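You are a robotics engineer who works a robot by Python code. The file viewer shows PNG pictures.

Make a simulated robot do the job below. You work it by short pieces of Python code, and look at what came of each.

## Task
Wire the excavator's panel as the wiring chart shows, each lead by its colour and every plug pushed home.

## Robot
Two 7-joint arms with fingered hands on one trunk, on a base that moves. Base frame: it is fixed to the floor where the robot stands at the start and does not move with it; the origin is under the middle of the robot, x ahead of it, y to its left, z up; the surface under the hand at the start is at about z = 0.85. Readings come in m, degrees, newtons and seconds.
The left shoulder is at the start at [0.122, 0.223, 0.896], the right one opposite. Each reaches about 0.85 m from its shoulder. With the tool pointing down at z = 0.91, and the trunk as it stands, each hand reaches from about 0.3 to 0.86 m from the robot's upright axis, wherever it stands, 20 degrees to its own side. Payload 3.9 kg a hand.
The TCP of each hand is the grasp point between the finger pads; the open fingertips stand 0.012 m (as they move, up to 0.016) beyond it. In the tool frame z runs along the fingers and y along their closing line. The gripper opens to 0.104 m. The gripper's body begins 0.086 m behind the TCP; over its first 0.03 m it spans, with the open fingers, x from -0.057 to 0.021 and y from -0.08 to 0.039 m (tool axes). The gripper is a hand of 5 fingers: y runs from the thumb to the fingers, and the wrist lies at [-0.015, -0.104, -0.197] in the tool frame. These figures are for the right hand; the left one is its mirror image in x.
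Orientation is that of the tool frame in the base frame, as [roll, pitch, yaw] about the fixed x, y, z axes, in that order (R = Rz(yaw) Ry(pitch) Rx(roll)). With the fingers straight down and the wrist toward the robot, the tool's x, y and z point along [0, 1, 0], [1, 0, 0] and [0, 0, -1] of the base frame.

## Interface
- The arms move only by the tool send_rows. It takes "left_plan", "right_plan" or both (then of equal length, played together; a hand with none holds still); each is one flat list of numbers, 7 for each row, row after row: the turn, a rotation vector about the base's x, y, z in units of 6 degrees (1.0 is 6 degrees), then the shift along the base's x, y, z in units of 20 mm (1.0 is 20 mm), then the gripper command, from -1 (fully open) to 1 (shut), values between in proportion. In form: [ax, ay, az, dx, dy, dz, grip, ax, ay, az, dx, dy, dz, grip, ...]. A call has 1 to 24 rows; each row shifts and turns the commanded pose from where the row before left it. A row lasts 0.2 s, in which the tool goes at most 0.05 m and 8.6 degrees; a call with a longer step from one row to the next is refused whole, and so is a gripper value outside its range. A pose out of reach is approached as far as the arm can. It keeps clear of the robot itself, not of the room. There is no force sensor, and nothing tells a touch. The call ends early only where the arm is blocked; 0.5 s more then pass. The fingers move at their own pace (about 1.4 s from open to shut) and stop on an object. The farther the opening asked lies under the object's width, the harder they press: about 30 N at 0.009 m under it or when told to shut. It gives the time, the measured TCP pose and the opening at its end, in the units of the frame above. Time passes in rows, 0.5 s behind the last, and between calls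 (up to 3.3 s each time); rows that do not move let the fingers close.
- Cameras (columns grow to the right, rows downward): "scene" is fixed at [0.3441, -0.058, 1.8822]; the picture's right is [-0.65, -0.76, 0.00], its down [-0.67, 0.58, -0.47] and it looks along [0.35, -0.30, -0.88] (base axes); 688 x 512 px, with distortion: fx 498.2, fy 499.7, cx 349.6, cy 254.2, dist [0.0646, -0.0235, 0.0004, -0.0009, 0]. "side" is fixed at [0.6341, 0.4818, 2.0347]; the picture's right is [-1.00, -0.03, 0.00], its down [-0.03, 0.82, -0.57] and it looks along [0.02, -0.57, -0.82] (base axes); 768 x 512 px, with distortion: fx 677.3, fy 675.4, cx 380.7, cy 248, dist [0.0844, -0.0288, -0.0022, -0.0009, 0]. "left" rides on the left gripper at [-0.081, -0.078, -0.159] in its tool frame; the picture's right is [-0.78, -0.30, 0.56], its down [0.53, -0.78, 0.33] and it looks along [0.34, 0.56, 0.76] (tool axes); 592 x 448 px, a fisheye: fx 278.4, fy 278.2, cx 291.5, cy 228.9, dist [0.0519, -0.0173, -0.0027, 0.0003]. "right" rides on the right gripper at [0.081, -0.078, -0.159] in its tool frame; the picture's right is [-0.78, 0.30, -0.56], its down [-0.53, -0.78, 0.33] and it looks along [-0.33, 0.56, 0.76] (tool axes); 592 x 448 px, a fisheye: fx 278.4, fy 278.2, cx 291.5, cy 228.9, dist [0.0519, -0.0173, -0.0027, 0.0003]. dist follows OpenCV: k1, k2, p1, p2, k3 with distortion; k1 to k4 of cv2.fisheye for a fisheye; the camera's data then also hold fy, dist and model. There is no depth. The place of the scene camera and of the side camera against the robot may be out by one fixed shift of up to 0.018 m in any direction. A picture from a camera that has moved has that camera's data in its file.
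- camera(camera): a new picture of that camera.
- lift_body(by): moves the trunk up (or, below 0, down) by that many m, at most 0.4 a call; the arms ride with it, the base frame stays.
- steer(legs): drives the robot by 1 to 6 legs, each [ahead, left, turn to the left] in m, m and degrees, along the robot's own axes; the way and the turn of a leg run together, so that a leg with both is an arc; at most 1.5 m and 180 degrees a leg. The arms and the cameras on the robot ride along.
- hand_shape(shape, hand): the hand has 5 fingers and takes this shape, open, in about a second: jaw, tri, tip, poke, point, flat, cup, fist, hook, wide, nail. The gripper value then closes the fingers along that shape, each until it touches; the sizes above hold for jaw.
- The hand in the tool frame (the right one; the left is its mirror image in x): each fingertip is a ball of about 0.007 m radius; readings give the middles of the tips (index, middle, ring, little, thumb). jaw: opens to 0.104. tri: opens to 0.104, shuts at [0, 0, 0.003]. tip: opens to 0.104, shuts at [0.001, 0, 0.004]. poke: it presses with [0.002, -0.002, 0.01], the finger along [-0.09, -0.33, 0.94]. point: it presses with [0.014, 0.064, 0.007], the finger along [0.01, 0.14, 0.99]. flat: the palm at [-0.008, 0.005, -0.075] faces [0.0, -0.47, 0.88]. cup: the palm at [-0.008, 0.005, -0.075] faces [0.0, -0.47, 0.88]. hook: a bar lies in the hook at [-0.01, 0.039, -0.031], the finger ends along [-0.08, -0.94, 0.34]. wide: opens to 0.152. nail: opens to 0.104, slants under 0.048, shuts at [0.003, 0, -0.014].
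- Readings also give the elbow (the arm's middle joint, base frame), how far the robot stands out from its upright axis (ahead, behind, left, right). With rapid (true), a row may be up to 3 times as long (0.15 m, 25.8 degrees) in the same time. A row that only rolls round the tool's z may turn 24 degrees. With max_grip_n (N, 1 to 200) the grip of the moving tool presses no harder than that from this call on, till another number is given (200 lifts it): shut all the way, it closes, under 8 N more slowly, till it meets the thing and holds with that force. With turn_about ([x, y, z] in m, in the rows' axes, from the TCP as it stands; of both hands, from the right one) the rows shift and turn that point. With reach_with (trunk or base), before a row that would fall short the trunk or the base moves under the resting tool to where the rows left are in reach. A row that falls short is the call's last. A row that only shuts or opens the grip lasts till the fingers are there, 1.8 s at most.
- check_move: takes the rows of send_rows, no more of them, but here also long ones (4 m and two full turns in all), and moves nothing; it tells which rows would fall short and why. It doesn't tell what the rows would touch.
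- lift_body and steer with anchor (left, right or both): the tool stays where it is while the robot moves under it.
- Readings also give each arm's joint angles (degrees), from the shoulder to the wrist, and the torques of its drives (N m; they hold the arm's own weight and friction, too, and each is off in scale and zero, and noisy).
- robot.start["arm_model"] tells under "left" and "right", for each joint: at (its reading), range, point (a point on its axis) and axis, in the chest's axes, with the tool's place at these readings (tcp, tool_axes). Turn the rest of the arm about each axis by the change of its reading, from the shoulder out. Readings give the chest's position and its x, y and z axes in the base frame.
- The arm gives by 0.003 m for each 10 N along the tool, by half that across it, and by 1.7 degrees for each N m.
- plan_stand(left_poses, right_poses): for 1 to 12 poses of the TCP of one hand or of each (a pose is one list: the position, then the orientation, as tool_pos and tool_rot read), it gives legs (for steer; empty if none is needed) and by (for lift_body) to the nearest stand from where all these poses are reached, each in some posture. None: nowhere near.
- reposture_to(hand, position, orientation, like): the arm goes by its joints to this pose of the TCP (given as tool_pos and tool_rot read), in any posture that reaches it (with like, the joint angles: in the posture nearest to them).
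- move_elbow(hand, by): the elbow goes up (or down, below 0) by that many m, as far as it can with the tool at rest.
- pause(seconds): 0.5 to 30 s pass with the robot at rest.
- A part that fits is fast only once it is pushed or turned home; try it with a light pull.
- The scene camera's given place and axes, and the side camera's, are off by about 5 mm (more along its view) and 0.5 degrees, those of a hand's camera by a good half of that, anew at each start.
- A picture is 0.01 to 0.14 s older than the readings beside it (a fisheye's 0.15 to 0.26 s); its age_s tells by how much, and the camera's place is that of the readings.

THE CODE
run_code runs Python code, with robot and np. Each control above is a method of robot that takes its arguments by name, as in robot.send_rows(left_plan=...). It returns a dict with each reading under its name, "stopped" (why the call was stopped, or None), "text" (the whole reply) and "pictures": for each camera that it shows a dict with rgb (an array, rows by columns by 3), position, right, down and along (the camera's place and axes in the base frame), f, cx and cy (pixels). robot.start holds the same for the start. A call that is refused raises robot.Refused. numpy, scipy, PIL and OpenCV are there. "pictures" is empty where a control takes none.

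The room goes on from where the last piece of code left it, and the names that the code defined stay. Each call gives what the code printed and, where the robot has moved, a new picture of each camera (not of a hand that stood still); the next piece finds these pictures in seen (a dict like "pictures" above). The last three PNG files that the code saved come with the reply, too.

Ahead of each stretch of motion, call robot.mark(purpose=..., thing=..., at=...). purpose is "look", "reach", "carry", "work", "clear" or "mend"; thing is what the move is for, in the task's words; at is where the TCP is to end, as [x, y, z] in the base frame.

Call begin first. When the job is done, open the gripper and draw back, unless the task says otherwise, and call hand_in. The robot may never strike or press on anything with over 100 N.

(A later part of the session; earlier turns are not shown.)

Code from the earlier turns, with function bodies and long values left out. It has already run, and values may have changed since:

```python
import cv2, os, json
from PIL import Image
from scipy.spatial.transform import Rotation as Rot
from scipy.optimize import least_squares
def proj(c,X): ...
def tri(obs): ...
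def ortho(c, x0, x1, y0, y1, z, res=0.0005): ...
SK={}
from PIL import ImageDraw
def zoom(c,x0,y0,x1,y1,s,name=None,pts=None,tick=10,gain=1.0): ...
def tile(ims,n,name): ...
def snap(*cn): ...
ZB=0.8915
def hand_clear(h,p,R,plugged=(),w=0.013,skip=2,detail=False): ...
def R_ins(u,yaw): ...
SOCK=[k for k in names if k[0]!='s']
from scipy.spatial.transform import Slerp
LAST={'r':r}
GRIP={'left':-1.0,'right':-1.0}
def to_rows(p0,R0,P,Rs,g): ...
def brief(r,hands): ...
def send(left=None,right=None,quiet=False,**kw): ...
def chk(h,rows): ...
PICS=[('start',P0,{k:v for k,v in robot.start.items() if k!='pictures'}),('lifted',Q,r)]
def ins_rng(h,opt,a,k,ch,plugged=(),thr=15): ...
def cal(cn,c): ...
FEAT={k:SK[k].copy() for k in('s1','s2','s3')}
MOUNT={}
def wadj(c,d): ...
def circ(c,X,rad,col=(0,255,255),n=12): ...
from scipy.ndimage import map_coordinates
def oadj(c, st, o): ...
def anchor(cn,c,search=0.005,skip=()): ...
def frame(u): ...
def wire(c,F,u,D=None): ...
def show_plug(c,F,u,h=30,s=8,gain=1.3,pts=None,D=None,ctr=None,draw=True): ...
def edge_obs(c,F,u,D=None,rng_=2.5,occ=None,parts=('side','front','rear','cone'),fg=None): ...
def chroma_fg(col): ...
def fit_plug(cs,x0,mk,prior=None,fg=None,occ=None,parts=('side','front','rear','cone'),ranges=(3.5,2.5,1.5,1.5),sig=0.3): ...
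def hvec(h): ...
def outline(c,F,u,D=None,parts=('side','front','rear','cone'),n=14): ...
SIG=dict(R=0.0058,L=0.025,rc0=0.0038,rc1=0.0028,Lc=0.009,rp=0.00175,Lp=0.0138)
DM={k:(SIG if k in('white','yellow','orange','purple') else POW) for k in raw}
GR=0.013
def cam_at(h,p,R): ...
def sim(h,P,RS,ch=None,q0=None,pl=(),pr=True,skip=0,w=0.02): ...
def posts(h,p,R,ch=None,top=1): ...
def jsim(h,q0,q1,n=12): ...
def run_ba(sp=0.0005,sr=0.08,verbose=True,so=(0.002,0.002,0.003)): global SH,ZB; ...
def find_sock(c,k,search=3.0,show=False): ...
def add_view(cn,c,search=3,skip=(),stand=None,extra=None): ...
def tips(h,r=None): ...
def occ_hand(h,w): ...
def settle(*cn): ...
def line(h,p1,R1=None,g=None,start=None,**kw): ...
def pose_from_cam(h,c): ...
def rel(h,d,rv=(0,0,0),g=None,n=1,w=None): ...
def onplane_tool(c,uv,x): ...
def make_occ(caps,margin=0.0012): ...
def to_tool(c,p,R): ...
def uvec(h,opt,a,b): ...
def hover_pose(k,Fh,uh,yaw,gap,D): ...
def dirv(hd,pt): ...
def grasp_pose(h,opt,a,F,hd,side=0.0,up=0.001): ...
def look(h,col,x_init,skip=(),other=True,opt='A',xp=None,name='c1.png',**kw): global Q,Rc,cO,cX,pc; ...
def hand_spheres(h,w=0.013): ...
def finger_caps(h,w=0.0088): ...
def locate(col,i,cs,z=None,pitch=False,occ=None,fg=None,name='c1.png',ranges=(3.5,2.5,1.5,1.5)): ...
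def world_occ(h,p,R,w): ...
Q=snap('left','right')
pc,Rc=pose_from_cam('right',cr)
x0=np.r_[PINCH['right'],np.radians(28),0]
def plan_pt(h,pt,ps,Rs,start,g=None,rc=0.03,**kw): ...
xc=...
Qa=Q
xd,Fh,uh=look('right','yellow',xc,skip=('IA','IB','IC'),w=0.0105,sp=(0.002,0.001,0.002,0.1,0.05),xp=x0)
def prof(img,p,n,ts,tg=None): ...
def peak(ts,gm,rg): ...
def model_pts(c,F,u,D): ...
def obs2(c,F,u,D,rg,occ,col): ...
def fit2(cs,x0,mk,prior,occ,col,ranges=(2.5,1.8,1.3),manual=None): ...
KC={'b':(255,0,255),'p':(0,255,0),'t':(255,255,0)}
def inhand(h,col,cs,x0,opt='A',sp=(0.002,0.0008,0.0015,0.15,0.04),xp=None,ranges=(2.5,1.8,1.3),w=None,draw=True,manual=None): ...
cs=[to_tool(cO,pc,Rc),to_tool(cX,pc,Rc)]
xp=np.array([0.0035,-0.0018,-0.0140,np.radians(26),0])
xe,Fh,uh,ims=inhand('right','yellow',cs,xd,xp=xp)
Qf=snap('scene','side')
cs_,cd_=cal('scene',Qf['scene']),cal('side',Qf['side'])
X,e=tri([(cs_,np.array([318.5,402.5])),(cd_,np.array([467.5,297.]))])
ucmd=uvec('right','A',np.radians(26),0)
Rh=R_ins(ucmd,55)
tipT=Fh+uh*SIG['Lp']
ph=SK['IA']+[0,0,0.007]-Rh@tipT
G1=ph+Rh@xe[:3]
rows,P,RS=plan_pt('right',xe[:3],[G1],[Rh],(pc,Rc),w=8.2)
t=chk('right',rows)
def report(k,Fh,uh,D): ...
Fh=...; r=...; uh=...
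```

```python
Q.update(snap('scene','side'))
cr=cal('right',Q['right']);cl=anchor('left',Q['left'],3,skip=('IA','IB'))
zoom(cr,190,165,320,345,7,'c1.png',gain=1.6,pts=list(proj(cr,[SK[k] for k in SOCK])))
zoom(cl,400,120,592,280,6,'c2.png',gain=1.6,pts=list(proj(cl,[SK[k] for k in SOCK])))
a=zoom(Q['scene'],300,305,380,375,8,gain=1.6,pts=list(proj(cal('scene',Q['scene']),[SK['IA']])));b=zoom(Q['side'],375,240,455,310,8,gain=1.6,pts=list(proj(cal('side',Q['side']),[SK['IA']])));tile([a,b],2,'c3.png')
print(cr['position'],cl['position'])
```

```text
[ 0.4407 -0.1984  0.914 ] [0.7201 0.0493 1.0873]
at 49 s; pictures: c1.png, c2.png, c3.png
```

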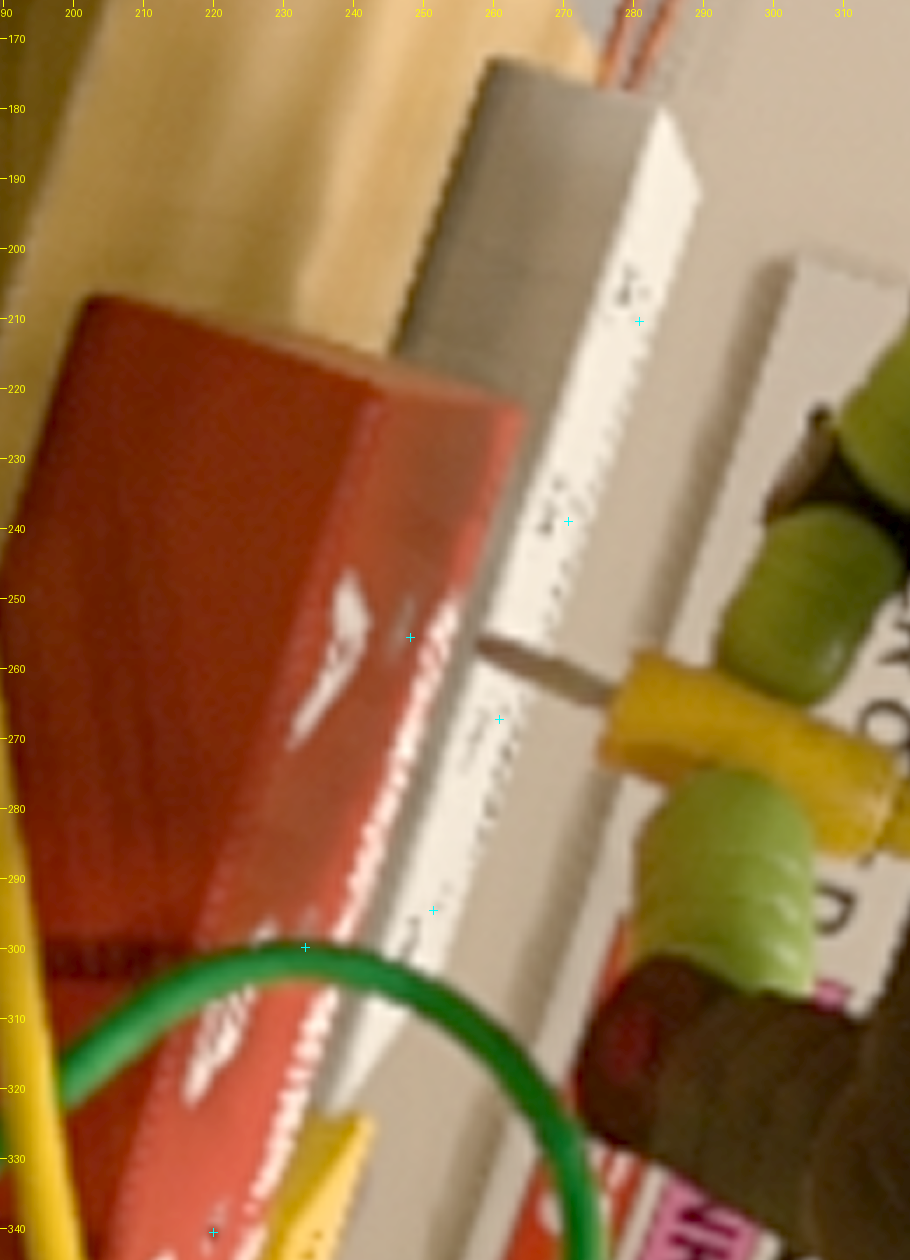

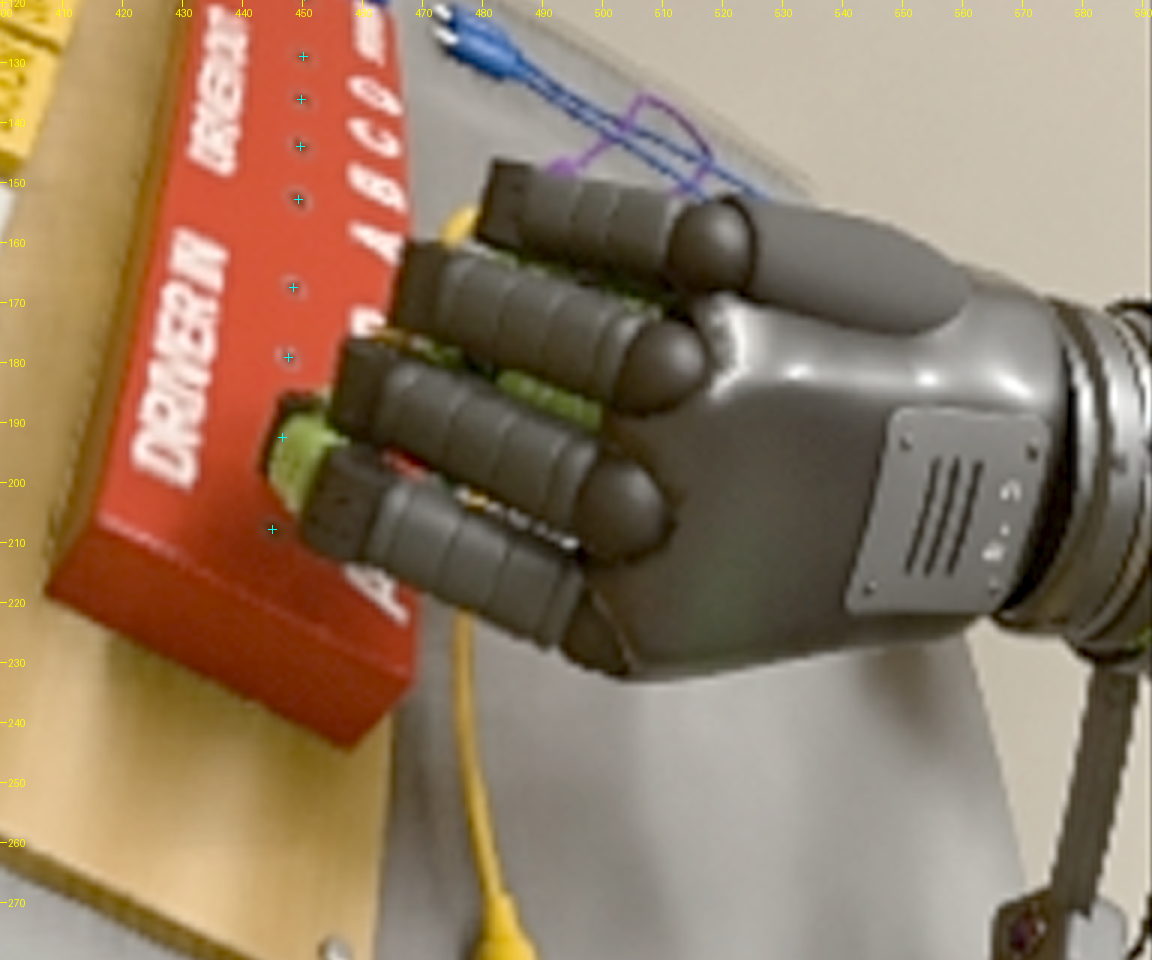

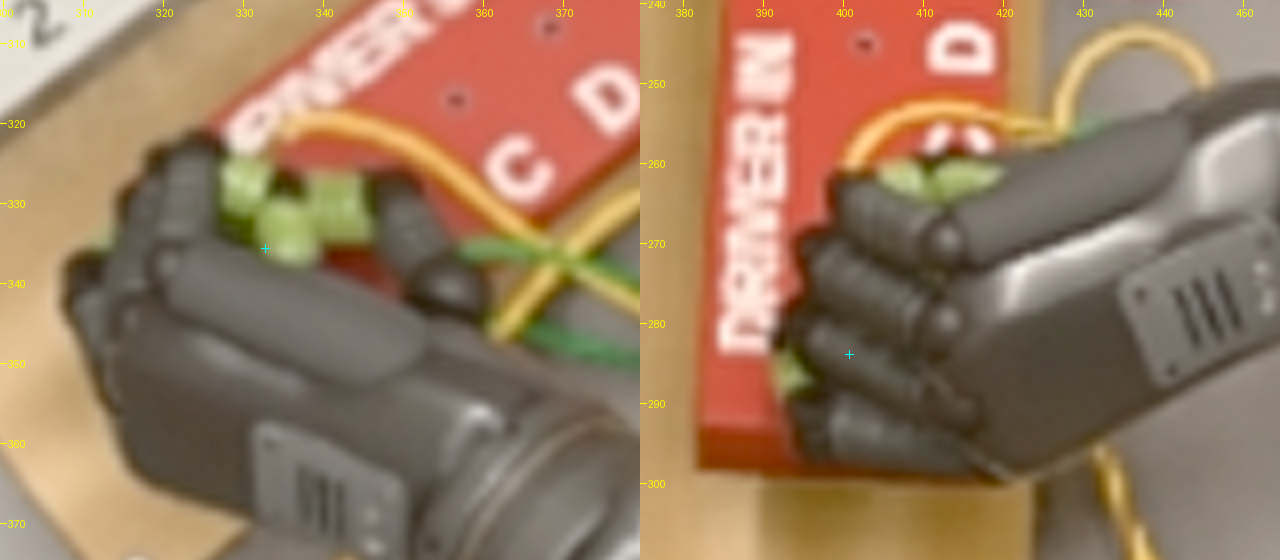

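```python
add_view('right',Qa['right'],search=4,skip=('IB',))
run_ba()
def orthobig(c,x0,x1,y0,y1,z,res=0.00035):
    im=Image.fromarray(ortho(c,x0,x1,y0,y1,z,res));d=ImageDraw.Draw(im)
    for x in np.arange(np.ceil(x0/.02),x1/.02)*.02: Y=(x1-x)/res;d.line([0,Y,6,Y],fill=(255,255,0));d.text((8,Y-5),'%.2f'%x,fill=(255,255,0))
    for y in np.arange(np.ceil(y0/.02),y1/.02)*.02: X=(y1-y)/res;d.line([X,0,X,6],fill=(255,255,0));d.text((X-12,7),'%.2f'%y,fill=(255,255,0))
    return im
cTop=anchor('left',PICS[3][1]['left'],4)
orthobig(cTop,0.56,0.80,-0.67,-0.14,ZB).save('c1.png')
```

```text
right {'R1': (-1.3, -0.5), 'R2': (-1.2, -0.3), 'R3': (-1.2, -0.3), 'IA': (-2.0, 0.1), 'OA': (-1.2, 1.0), 'OB': (-1.3, 0.9), 'OC': (-1.1, 0.9), 'OD': (-1.0, 1.0), 'PW': (-0.9, 0.9), 'BAT': (-0.9, 0.7)}
cost 106.8 dof 324 ZB 0.8861 +-0.0006 IA [ 0.6185 -0.2284  0.8861] [0.0007 0.0004] SLEW [ 0.7191 -0.5746  0.8861] odo {0: array([-0.88, -0.54, -0.05]), 1: array([0., 0., 0.])}
scene [-1.51  0.53  3.98  0.44  0.53  0.21] [3.3  3.15 4.91 0.16 0.16 0.08]
side [ 1.2  -0.31 -4.65  0.02  0.12  0.16] [3.26 3.13 5.05 0.11 0.13 0.09]
left [ 1.03  1.89 10.05  0.03  0.05  0.22] [0.69 0.61 0.98 0.07 0.08 0.09]
right [-0.32  3.91  1.31  0.    0.27  0.03] [0.44 0.43 0.8  0.06 0.06 0.06]
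left 16 [ 0.1  -0.07  0.01 -0.   -0.04  0.02]
right 14 [-0.14  0.08  0.02 -0.02  0.02 -0.01]
right 15 [-0.32 -1.29 -1.69  0.02  0.02  0.04]
right 7 [-2.06  1.17 -1.15  0.05 -0.07  0.04]
left 18 [-1.58  0.12  0.88 -0.09 -0.1   0.06]
left 18 [-0.22  0.14 -0.35  0.03  0.04 -0.03]
right 17 [ 0.02  0.25  0.06  0.04 -0.03  0.03]
right 4 [-0.04 -0.61  0.56 -0.02 -0.04 -0.04]
right 10 [-0.45  0.3  -0.43  0.    0.06 -0.  ]
right 8 [ 0.28 -0.54  0.91  0.1  -0.09 -0.07]
right 10 [ 0.68  0.31 -0.51 -0.11  0.01  0.09]
at 49 s; pictures: c1.png
```

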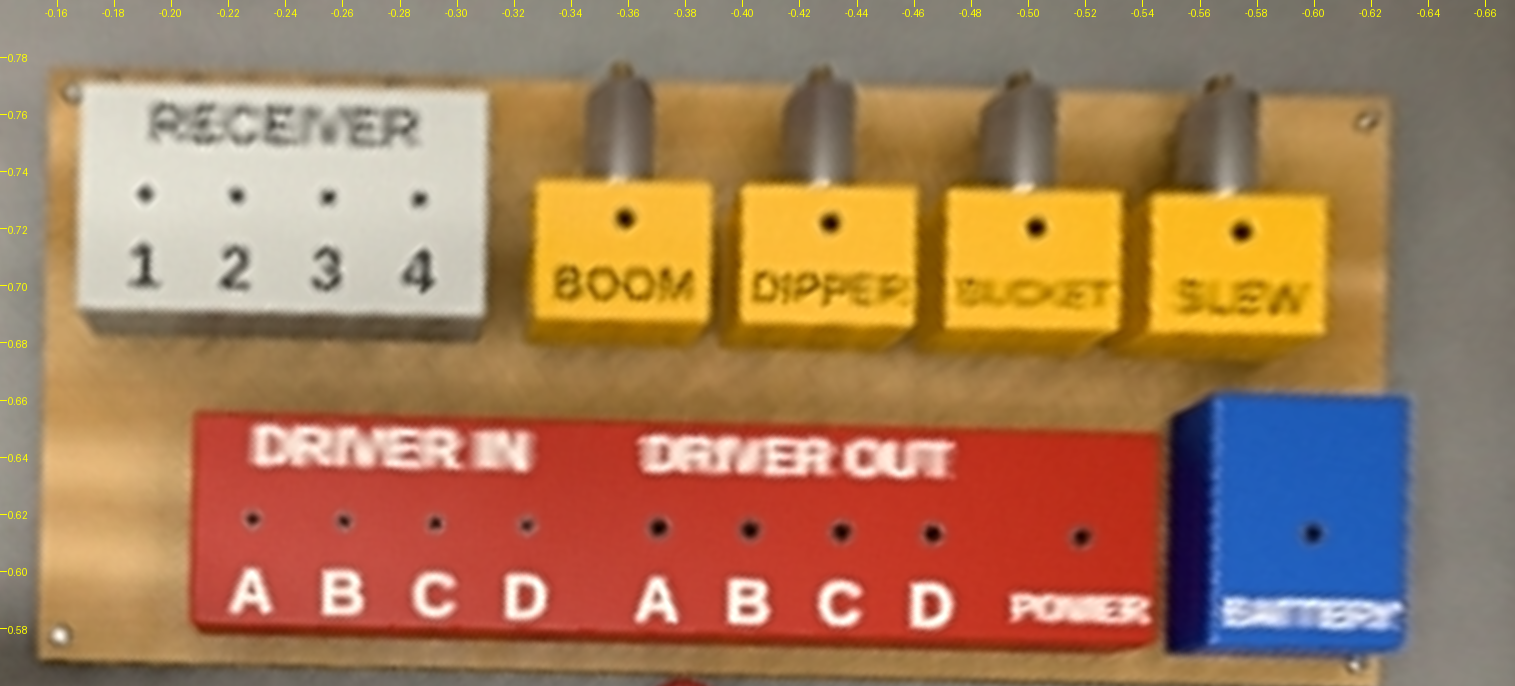

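```python
ZT=ZB-0.035
def pframe():
    d=SK['IA']-SK['PW'];ey=d/np.linalg.norm(d);return SK['IA'].copy(),np.c_[np.cross(ey,[0,0,1]),ey,[0,0,1]]
O_,RP=pframe();print(np.degrees(np.arctan2(RP[1,0],RP[0,0])))
def topan(x,y): return (RP.T@(np.array([x,y,ZB])-O_))[:2]
def bx(p1,p2): a=topan(*p1);b=topan(*p2);return [a[0],b[0],a[1],b[1],-0.026,0.0]
BOX={'drv':bx((0.5745,-0.547),(0.656,-0.208)),'rec':bx((0.689,-0.310),(0.7715,-0.1675)),'bat':bx((0.571,-0.632),(0.662,-0.5655)),
 'm1':bx((0.687,-0.390),(0.737,-0.3275)),'m2':bx((0.6855,-0.462),(0.7355,-0.3995)),'m3':bx((0.684,-0.534),(0.734,-0.4715)),'m4':bx((0.6825,-0.606),(0.7325,-0.5435)),
 'brd':bx((0.561,-0.649),(0.792,-0.150))}
BOX['brd'][4:]=[-0.035,-0.026]
BOX={k:np.array(v) for k,v in BOX.items()}
def box_samples(c,BOX,step=0.012):
    """(box, edge index, t) of the edges worth measuring from this camera"""
    cp=RP.T@(c['position']-O_);out=[]
    for k,b in BOX.items():
        for ax in range(3):
            o=[i for i in range(3) if i!=ax]
            for s0 in(0,1):
                for s1 in(0,1):
                    if ax!=2 and s1==0: continue
                    v0=(cp[o[0]]-b[2*o[0]+s0])*(2*s0-1)>0.004;v1=(cp[o[1]]-b[2*o[1]+s1])*(2*s1-1)>0.004
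                    if not(v0 or v1): continue
                    L_=b[2*ax+1]-b[2*ax]
                    if L_<0.015: continue
                    n=max(2,int(L_/step))
                    for t in np.linspace(0.005/L_,1-0.005/L_,n): out.append((k,ax,s0,s1,t))
    return out
def box_pts(S,BOX):
    X=np.zeros((len(S),3));T=np.zeros((len(S),3))
    for i,(k,ax,s0,s1,t) in enumerate(S):
        b=BOX[k];o=[j for j in range(3) if j!=ax];X[i,ax]=b[2*ax]+t*(b[2*ax+1]-b[2*ax]);X[i,o[0]]=b[2*o[0]+s0];X[i,o[1]]=b[2*o[1]+s1];T[i,ax]=1
    return X,T
def box_obs(c,rg=2.0,hand=None,BOX_=None):
    B=BOX_ or BOX;S=box_samples(c,B);Xp,T=box_pts(S,B);cp=RP.T@(c['position']-O_);d=Xp-cp;vis=np.ones(len(S),bool)
    for k,b in B.items():
        lo=b[0::2]-0.0015;hi=b[1::2]+0.0015
        with np.errstate(all='ignore'): t1=(lo-cp)/d;t2=(hi-cp)/d
        tn=np.minimum(t1,t2).max(1);tf=np.maximum(t1,t2).min(1)
        vis&=~((tn<tf)&(tn<0.97)&np.array([s[0]!=k for s in S]))
    X=Xp@RP.T+O_;p=proj(c,X);H,W=c['rgb'].shape[:2]
    vis&=(p[:,0]>8)&(p[:,0]<W-9)&(p[:,1]>8)&(p[:,1]<H-9)&((X-c['position'])@c['along']>0.03)
    if c['model']=='fisheye': vis&=np.hypot(p[:,0]-c['cx'],p[:,1]-c['cy'])<305
    for h,ph_,Rh_ in hand or []:
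        Sp=hand_spheres(h,0.02);C=ph_+Sp[:,:3]@Rh_.T-c['position'];dd=X-c['position'];L_=np.linalg.norm(dd,axis=1);dd/=L_[:,None];t=dd@C.T
        far=np.linalg.norm(C,axis=1)>Sp[:,3]+0.012
        vis&=~((np.sqrt(np.maximum((C*C).sum(1)-t*t,0))<Sp[:,3]+0.007)&(t>0)&(t<L_[:,None])&far).any(1)
    tg=proj(c,X+T@RP.T*1e-4)-p;tg/=np.linalg.norm(tg,axis=1)[:,None];nr=np.c_[tg[:,1],-tg[:,0]]
    img=c.setdefault('_g',np.sqrt(c['rgb'].astype(float)*255));ts=np.arange(-rg-2,rg+2.01,0.1);out=[]
    for i in np.where(vis)[0]:
        g=np.linalg.norm(np.gradient(prof(img,p[i],nr[i],ts,tg[i]*2),axis=0)*10,axis=1);t,s=peak(ts,g,rg)
        if t is not None and s>9: out.append((S[i],p[i]+t*nr[i],nr[i],s))
    return out
def anchor2(cn,c,skip=(),hands=(),sig=(0.0008,0.0015),ranges=(3.5,2,1.3),verbose=True):
    c0=cal(cn,c);d=np.zeros(6);sp=np.r_[[sig[0]]*3,[sig[1]]*3]
    for rg in ranges:
        c=wadj(c0,d);hd_=([(cn,)+pose_from_cam(cn,c)] if cn in MOUNT else [])+list(hands)
        ob=box_obs(c,rg,hd_);c0['_g']=c['_g'];X=box_pts([o[0] for o in ob],BOX)[0]@RP.T+O_
        uv=np.array([o[1] for o in ob]).reshape(-1,2);nn=np.array([o[2] for o in ob]).reshape(-1,2)
        so={k:find_sock(c,k,max(rg,1.5)) for k in SOCK if k not in skip and k not in PLUGGED};so={k:v for k,v in so.items() if v is not None}
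        def f(d):
            c=wadj(c0,d);r=[d/sp]
            if len(ob): r.append(((proj(c,X)-uv)*nn).sum(1)/0.5)
            if so: r.append(((proj(c,[SK[k] for k in so])-np.array(list(so.values())))/0.2).ravel())
            return np.concatenate(r)
        s=least_squares(f,d,x_scale=0.001,loss='cauchy',f_scale=1.5);d=s.x
    c=wadj(c0,d);c.update(nudge=d,obs=so,eobs=ob)
    if verbose: print(cn,'edges',len(ob),'sockets',len(so),'nudge',np.round(d*[1000,1000,1000,57.3,57.3,57.3],2),'med res %.2f'%np.median(np.abs(s.fun[6:])*0.5 if len(s.fun)>6 else 0))
    return c
PLUGGED=[]
GOOD=[]
for nm,q,rr in PICS+[('half',Qa,None)]:
    for h in('left','right'):
        if h in q and (nm,h) not in(('look','left'),('lifted','left'),('lifted','right'),('preY','left'),('preY','right'),('obsL','right'),('half','left'),('drop','left')):
            c=anchor(h,q[h],4)
            if len(c.get('obs',[]))>=4: GOOD.append((h,c))
print(len(GOOD))
keys=list(BOX)
for it,rg in enumerate((3,2,1.3)):
    OBx=[box_obs(c,rg,[(h,)+pose_from_cam(h,c)]) for h,c in GOOD]
    def unp(x):
        B={k:np.r_[x[4*i:4*i+4],x[-2],x[-1]] for i,k in enumerate(keys)};B['brd'][4:]=[-0.035,x[-2]];return B
    x0_=np.r_[np.concatenate([BOX[k][:4] for k in keys]),BOX['drv'][4:]]
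    def f(x):
        B=unp(x);return np.concatenate([(x-x0_)/0.003]+[((proj(c,box_pts([o[0] for o in ob],B)[0]@RP.T+O_)-np.array([o[1] for o in ob]))*np.array([o[2] for o in ob])).sum(1)/0.3 for (h,c),ob in zip(GOOD,OBx) if ob])
    s=least_squares(f,x0_,x_scale=0.001,loss='cauchy',f_scale=1.5,max_nfev=12);BOX=unp(s.x);print(len(s.fun),np.median(np.abs(s.fun))*0.3)
for k in BOX: print(k,np.round(BOX[k]*1000,1))
cr=anchor2('right',Q['right'])
zoom(cr,130,80,320,448,4,'c1.png',gain=1.5,tick=20,pts=[tuple(o[1])+((255,0,255),) for o in cr['eobs']]+list(proj(cr,box_pts([o[0] for o in cr['eobs']],BOX)[0]@RP.T+O_))+[tuple(proj(cr,SK['IA'])[0])+((0,255,0),)])
print(proj(cr,SK['IA']),proj(cal('right',Q['right']),SK['IA']))
```

```text
-1.27419298627972
10
2244 0.2221354220982062
2177 0.18303192635393395
2164 0.15287643474753113
drv [ -36.6   36.9 -321.3   21.6  -27.5   -1.5]
rec [ 73.1 152.8 -79.7  63.9 -27.5  -1.5]
bat [ -37.2   52.2 -404.5 -335.9  -27.5   -1.5]
m1 [  73.   122.1 -158.8  -96.8  -27.5   -1.5]
m2 [  72.9  122.3 -231.2 -168.9  -27.5   -1.5]
m3 [  73.   122.2 -302.6 -241.   -27.5   -1.5]
m4 [  73.2  122.2 -374.4 -313.2  -27.5   -1.5]
brd [ -46.9  173.  -417.8   81.7  -35.   -27.5]
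right edges 131 sockets 0 nudge [-0.27  4.15  0.56  0.31  0.19 -1.15] med res 0.34
[[246.7719 253.2704]] [[246.5364 252.3075]]
at 49 s; pictures: c1.png
```

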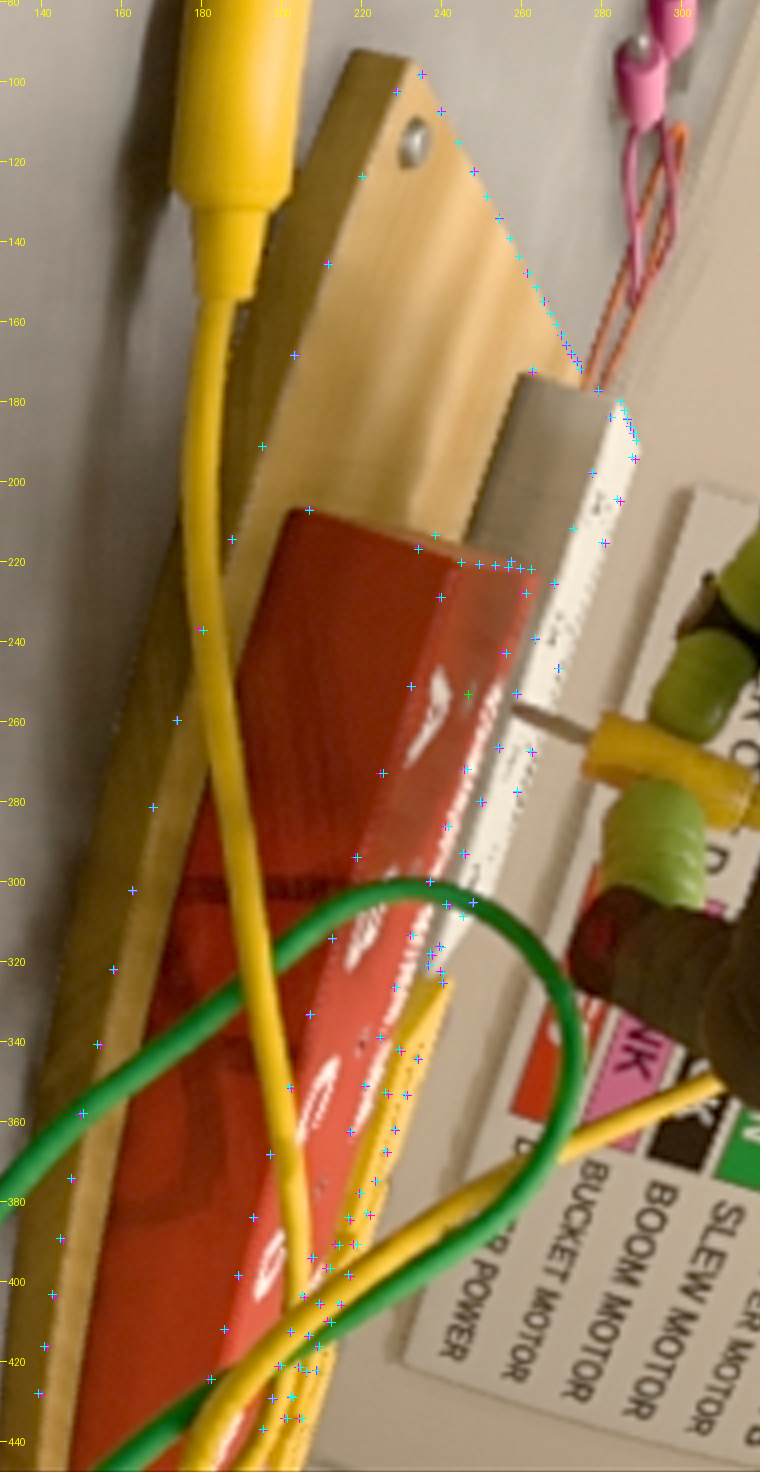

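```python
def anchor(cn,c,search=4,skip=(),manual=None,sig=(0.0008,0.0015)):
    c=cal(cn,c)
    if cn in('scene','side'): return c
    obs={}
    for k in SOCK:
        if k in skip or k in PLUGGED: continue
        d=SK[k]-c['position']
        if -d[2]/np.linalg.norm(d)<0.2: continue
        uv=find_sock(c,k,search)
        if uv is not None: obs[k]=uv
    if manual: obs.update(manual)
    c['nudge']=np.zeros(6);c['obs']=obs
    if not obs: return c
    P_=[SK[k] if k in SK else FEAT[k] for k in obs]
    f=lambda d:np.r_[((proj(wadj(c,d),P_)-np.array(list(obs.values())))/0.15).ravel(),d/np.r_[[sig[0]]*3,[sig[1]]*3]]
    s=least_squares(f,np.zeros(6),x_scale=0.001,loss='soft_l1');s=least_squares(f,s.x,x_scale=0.001,loss='cauchy',f_scale=2);c=wadj(c,s.x);c['nudge']=s.x
    return c
cOa=anchor('right',Qa['right'],skip=('IB',));cXa=anchor('left',Qa['left'],3,skip=('IB','IC'));pa,Ra=pose_from_cam('right',cOa)
xp=np.array([0.0030,-0.0024,-0.0130,np.radians(24),0])
xe,Fe,ue,ims=inhand('right','yellow',[to_tool(cOa,pa,Ra),to_tool(cXa,pa,Ra)],xe+[-0.0007,-0.001,0.0005,0,0],xp=xp,sp=(0.003,0.002,0.003,0.15,0.04),ranges=(3.5,2.5,1.8,1.3))
cO=anchor('right',Q['right'],manual={'IA':np.array([246.4,254.4])});pc,Rc=pose_from_cam('right',cO);print(cO['nudge'])
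xf,Fh,uh,im2=inhand('right','yellow',[to_tool(cO,pc,Rc)],xe,xp=xe,sp=(0.0004,0.0003,0.0004,0.03,0.008))
tile(ims+im2+[zoom(cO,235,242,265,272,21,gain=1.6,pts=list(proj(cO,[SK['IA']+[0,0,z] for z in(0,.002,.004,.006)])))],2,'c1.png')
tp=report('IA',Fh,uh,SIG)
```

```text
pinch [  2.1   -2.61 -12.58] a,b [21.62  0.33] tip [27.2  -2.45 -2.63] [32, 34] rms 0.71 bias [-0.2  -0.07]
[ 0.0001  0.0012 -0.0003  0.0001  0.0002  0.0005]
pinch [  2.05  -2.6  -12.6 ] a,b [20.57  0.4 ] tip [27.33 -2.41 -3.11] [36] rms 0.68 bias [-0.24]
tip-socket mm [-1.43  1.63  7.38] axis [-0.072  0.063 -0.995]
at 49 s; pictures: c1.png
```

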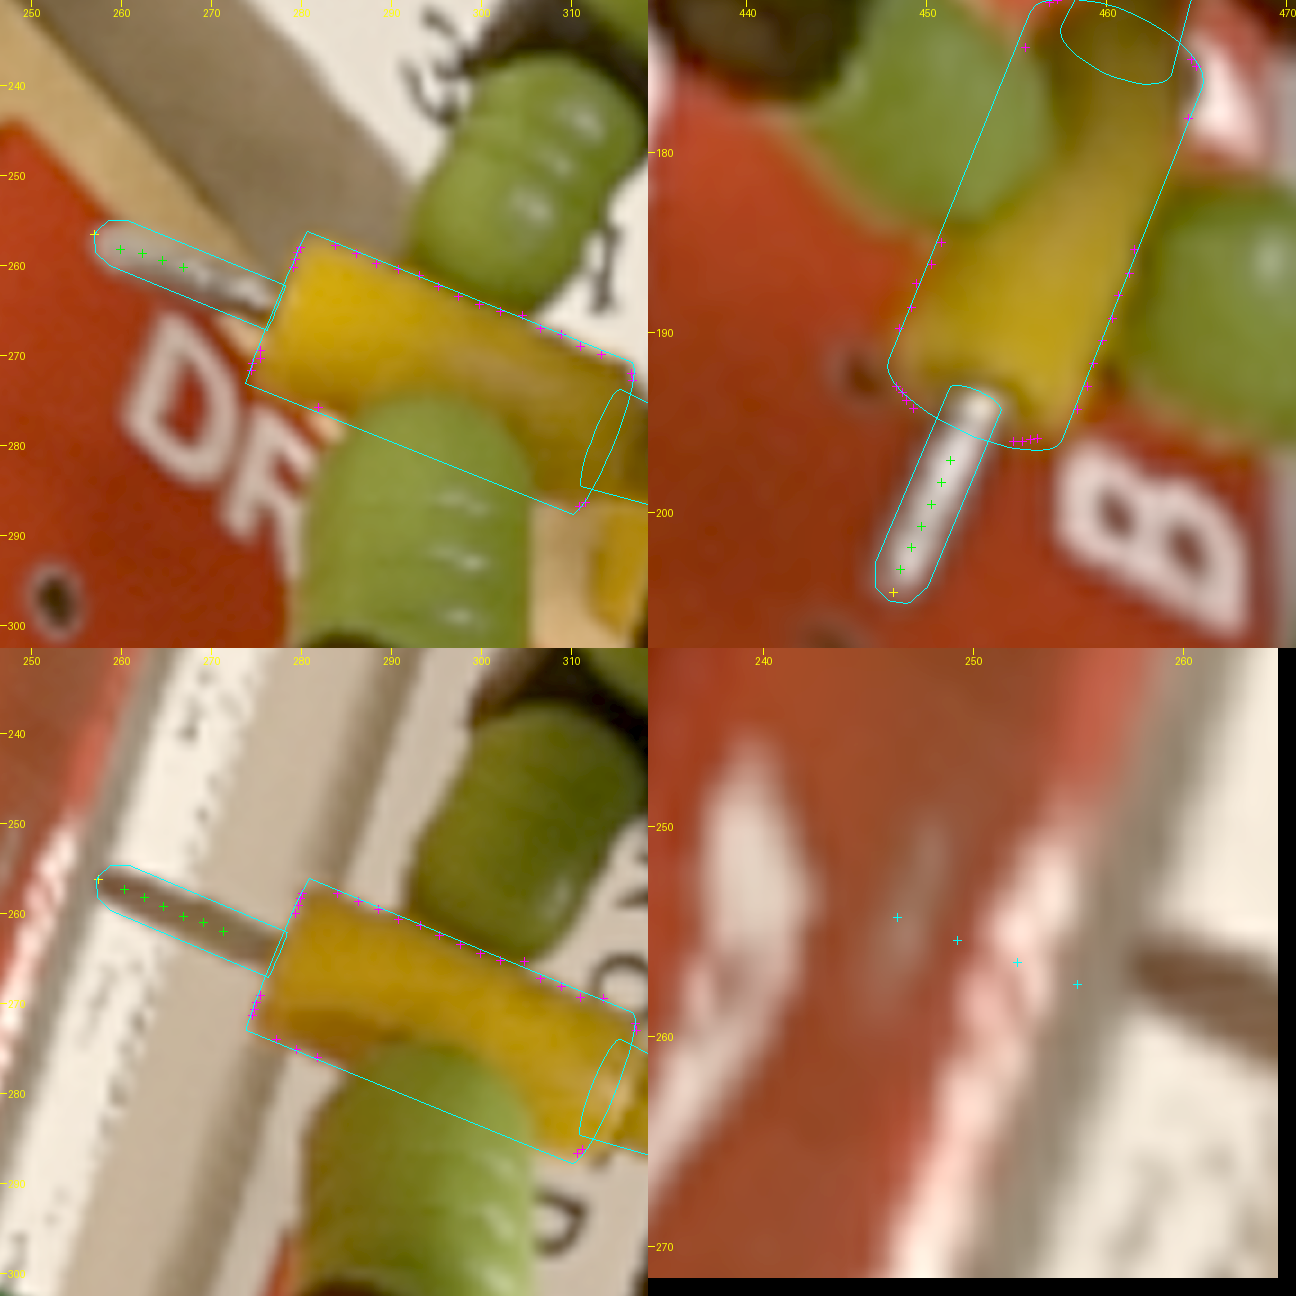

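```python
def aim(h,k,Fh,uh,D,z,Rn=None,n=3,lat_first=True):
    """rows that put the pin's tip at height z over socket k, sideways part first"""
    tipT=Fh+uh*D['Lp'];Rn=Rc if Rn is None else Rn;t0=pc+Rc@tipT;t1=SK[k]+[0,0,z]
    fl=np.minimum(1,np.arange(1,n+1)/max(1,n-1));fz=np.arange(1,n+1)/n
    RS=Slerp([0,1],Rot.from_matrix([Rc,Rn]))(fl).as_matrix()
    P=[t0+(t1-t0)*[a,a,b]-R@tipT for a,b,R in zip(fl,fz,RS)]
    return to_rows(pc,Rc,P,RS,GRIP[h]),P[-1],RS[-1]
Rn=R_ins(uvec('right','A',np.radians(23),np.radians(0.4)),55)
rows,p1,R1=aim('right','IA',Fh,uh,SIG,0.0015,Rn)
print(hand_clear('right',p1-[0,0,0.0165],R1,w=0.009,detail=True),np.round(rows,2))
robot.mark(purpose='work',thing='yellow plug into DRIVER IN A',at=list(p1-[0,0,0.0155]))
r=send(right=rows)
Q=snap('right','left')
cO=cal('right',Q['right']);pc,Rc=pose_from_cam('right',cO)
xg,Fh,uh,im2=inhand('right','yellow',[to_tool(cO,pc,Rc)],xf,xp=xf,sp=(0.0004,0.0003,0.0004,0.03,0.008))
report('IA',Fh,uh,SIG)
s_=proj(cO,SK['IA'])[0]
tile([zoom(cO,s_[0]-18,s_[1]-18,s_[0]+18,s_[1]+18,18,gain=1.6,pts=list(proj(cO,[SK['IA']+[0,0,z] for z in(0,.002,.004,.006)]))),zoom(Q['left'],430,190,466,226,18,gain=1.8)],2,'c1.png');print(s_)
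```

```text
{'table': (7.8, 32), 'blocks': (6.9, 6)} [[-0.18 -0.18  0.01  0.01 -0.02 -0.08  1.  ]
 [-0.18 -0.18  0.01  0.01 -0.02 -0.08  1.  ]
 [ 0.    0.    0.    0.    0.   -0.1   1.  ]]
t 50.2 stopped: None chest [0.1083, -0.0885, 1.2558] base [0.1294, -0.1003, -22.7]
right [0.6326, -0.2342, 0.912] [-178.8, 67.1, 146.0] open 0.0064 
   q [72.0, 10.4, -116.3, 94.7, -14.8, -62.1, 34.7] elbow [0.3241, -0.4658, 1.1468] 
   tips [0.004, 0.009, -0.0135] [0.0037, -0.0127, -0.0147] tau [17.07, -1.27, 4.51, 1.25, -1.35, -0.51, 0.08]
pinch [  1.88  -2.65 -12.53] a,b [21.09  0.33] tip [27.07 -2.49 -2.81] [35] rms 0.71 bias [-0.23]
tip-socket mm [ 0.96 -1.48  1.53] axis [-0.03   0.015 -0.999]
[255.8973 253.7618]
at 50 s; pictures: scene, right, side, c1.png
```

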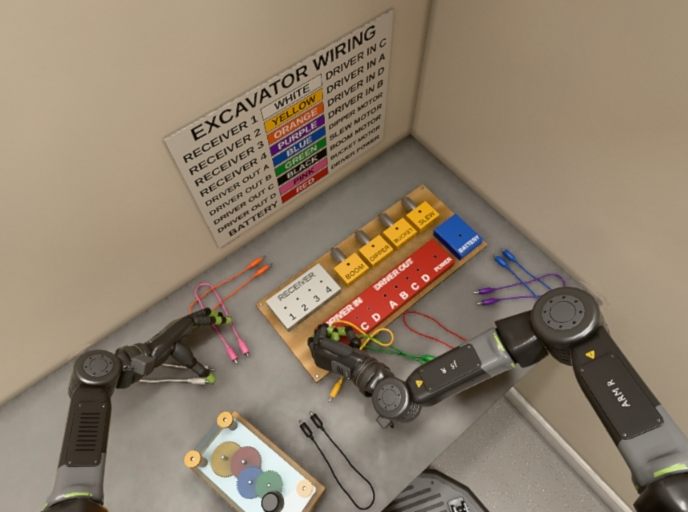

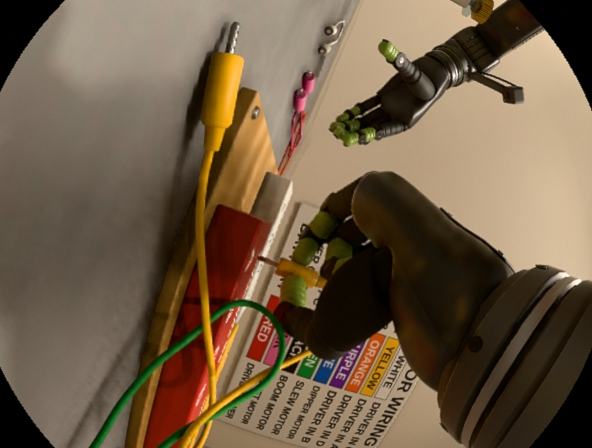

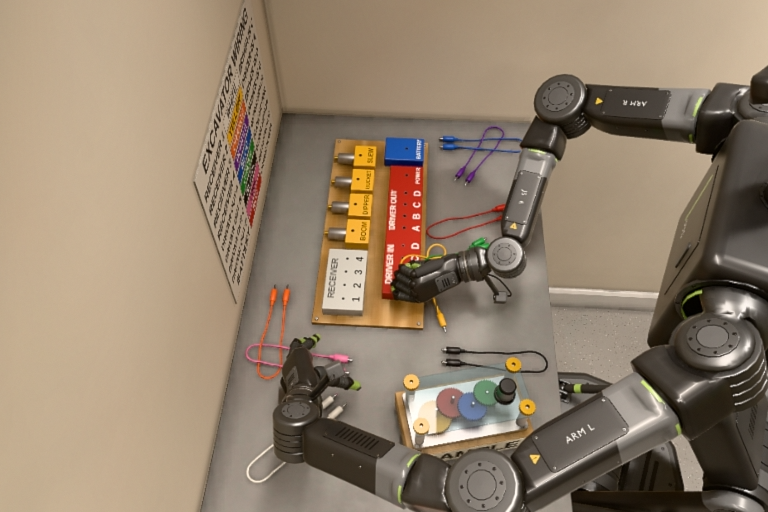

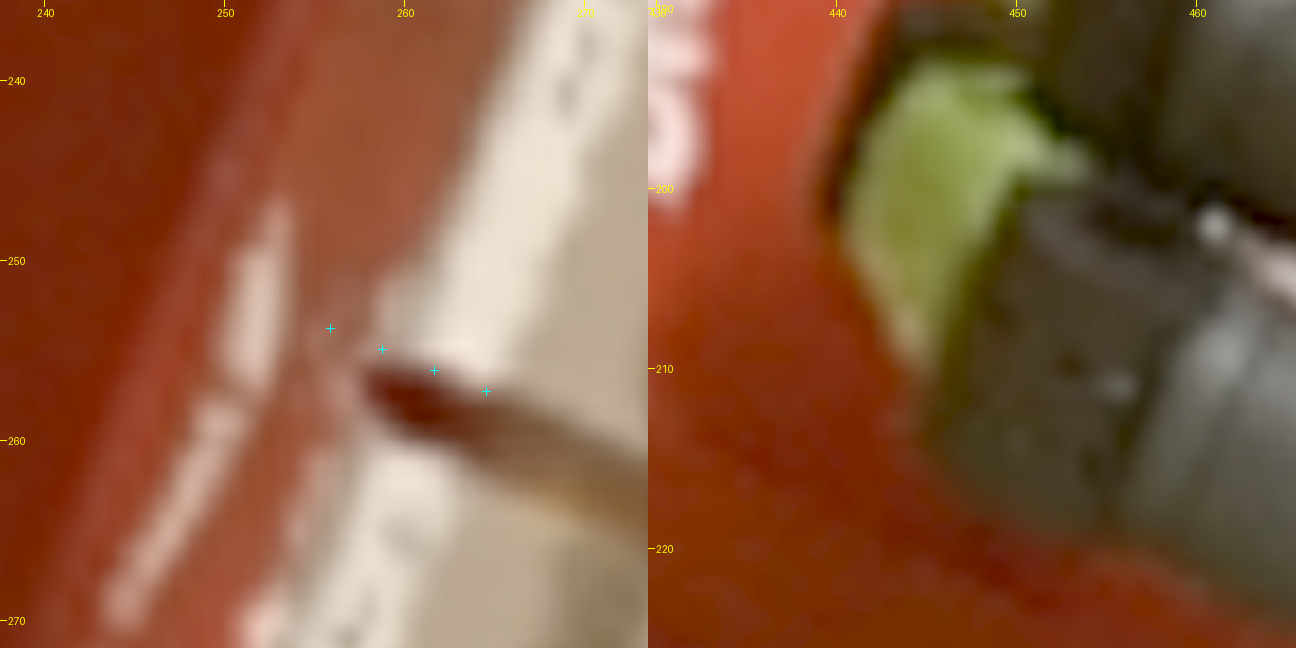

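```python
rows=np.vstack([rel('right',[-0.0008,0.0014,0]),rel('right',[0,0,0]),rel('right',[0,0,-0.0045],n=2)])
r=send(right=rows)
def own_look(h,col,k,xprev,sp=(0.001,0.0004,0.001,0.06,0.01),name='c1.png',manual=None):
    global Q,cO,pc,Rc
    Q=snap(h);cO=anchor(h,Q[h],manual=manual,skip=(k,));pc,Rc=pose_from_cam(h,cO)
    x,F,u,im=inhand(h,col,[to_tool(cO,pc,Rc)],xprev,xp=xprev,sp=sp);report(k,F,u,DM[col])
    s_=proj(cO,SK[k])[0]
    tile(im+[zoom(cO,s_[0]-18,s_[1]-18,s_[0]+18,s_[1]+18,18,gain=1.6,pts=list(proj(cO,[SK[k]+[0,0,z] for z in(0,.002,.004,.006)])))],2,name)
    return x,F,u
xh,Fh,uh=own_look('right','yellow','IA',xg)
```

```text
t 51.5 stopped: None chest [0.1082, -0.0885, 1.2558] base [0.1294, -0.1003, -22.7]
right [0.6308, -0.2329, 0.9081] [-178.8, 67.0, 146.0] open 0.0064 
   q [71.3, 10.1, -116.3, 94.2, -15.3, -62.3, 34.8] elbow [0.3222, -0.4647, 1.1413] 
   tips [0.004, 0.009, -0.0135] [0.0037, -0.0127, -0.0147] tau [17.08, -1.36, 4.09, 1.55, -1.1, -0.5, 0.07]
pinch [  2.23  -2.58 -12.36] a,b [23.31  0.08] tip [27.03 -2.54 -1.67] [36] rms 1.06 bias [-0.29]
tip-socket mm [ 1.95  0.81 -2.2 ] axis [-0.001 -0.009 -1.   ]
at 52 s; pictures: scene, right, side, c1.png
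```

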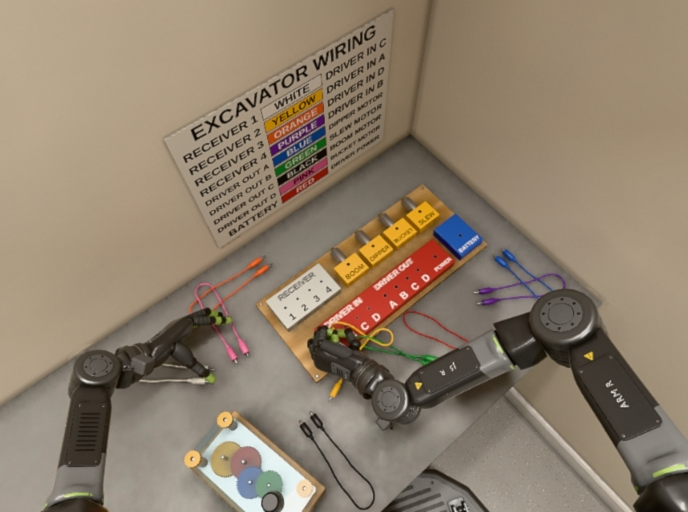

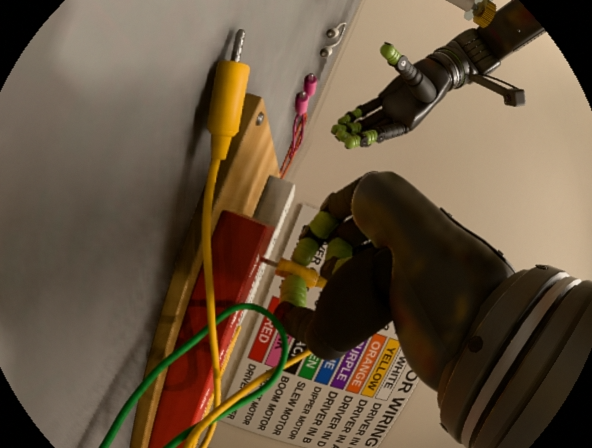

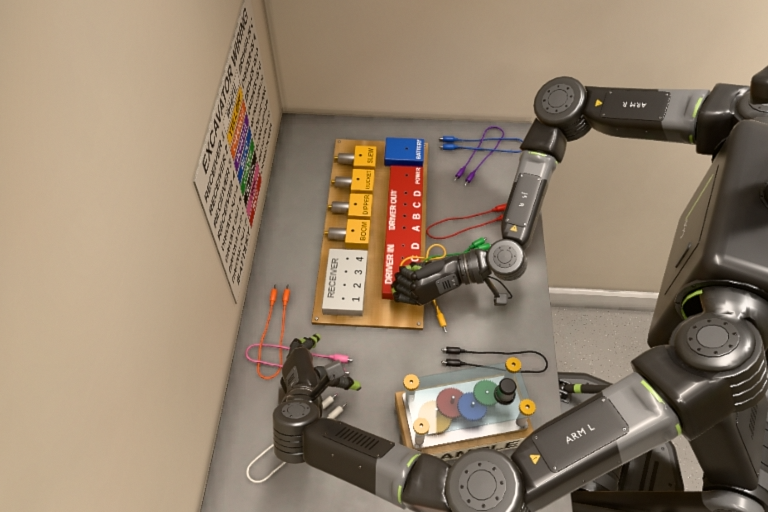

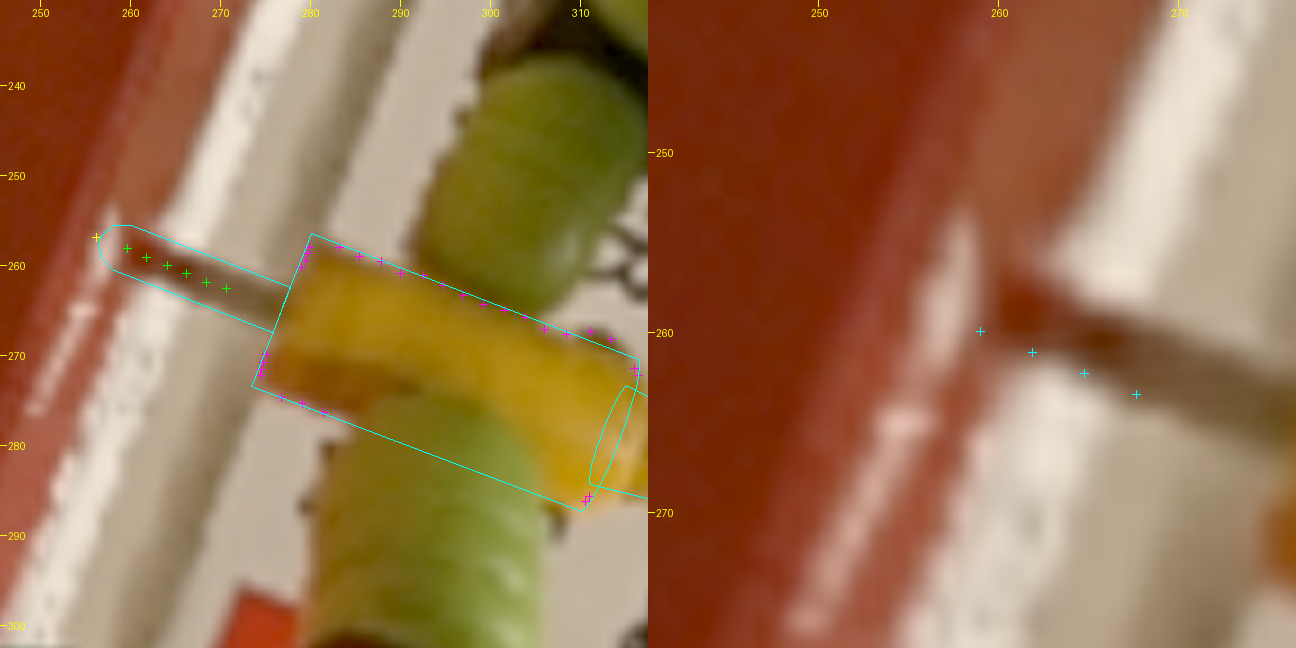

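```python
r=send(right=rel('right',[-0.0003,-0.0004,-0.012],n=4))
xi,Fh,uh=own_look('right','yellow','IA',xh,sp=(0.003,0.0004,0.001,0.06,0.01))
print('shoulder over block mm',((pc+Rc@Fh)[2]-ZB)*1000)
```

```text
t 52.8 stopped: None chest [0.1068, -0.0873, 1.2569] base [0.1294, -0.1003, -22.7]
right [0.6292, -0.2329, 0.8972] [-178.6, 66.9, 146.2] open 0.0057 
   q [69.9, 9.9, -116.6, 92.8, -16.8, -61.7, 35.5] elbow [0.3183, -0.4609, 1.1332] 
   tips [0.0027, 0.0097, -0.0125] [0.0023, -0.012, -0.0148] tau [15.97, -0.77, 3.71, 0.96, -0.6, -0.67, 0.03]
pinch [  2.59  -2.57 -12.14] a,b [23.18  0.04] tip [27.41 -2.55 -1.51] [23] rms 0.85 bias [-0.16]
tip-socket mm [  0.84   1.49 -14.44] axis [-0.003 -0.007 -1.   ]
shoulder over block mm -0.43703807551742635
at 53 s; pictures: scene, right, side, c1.png
```

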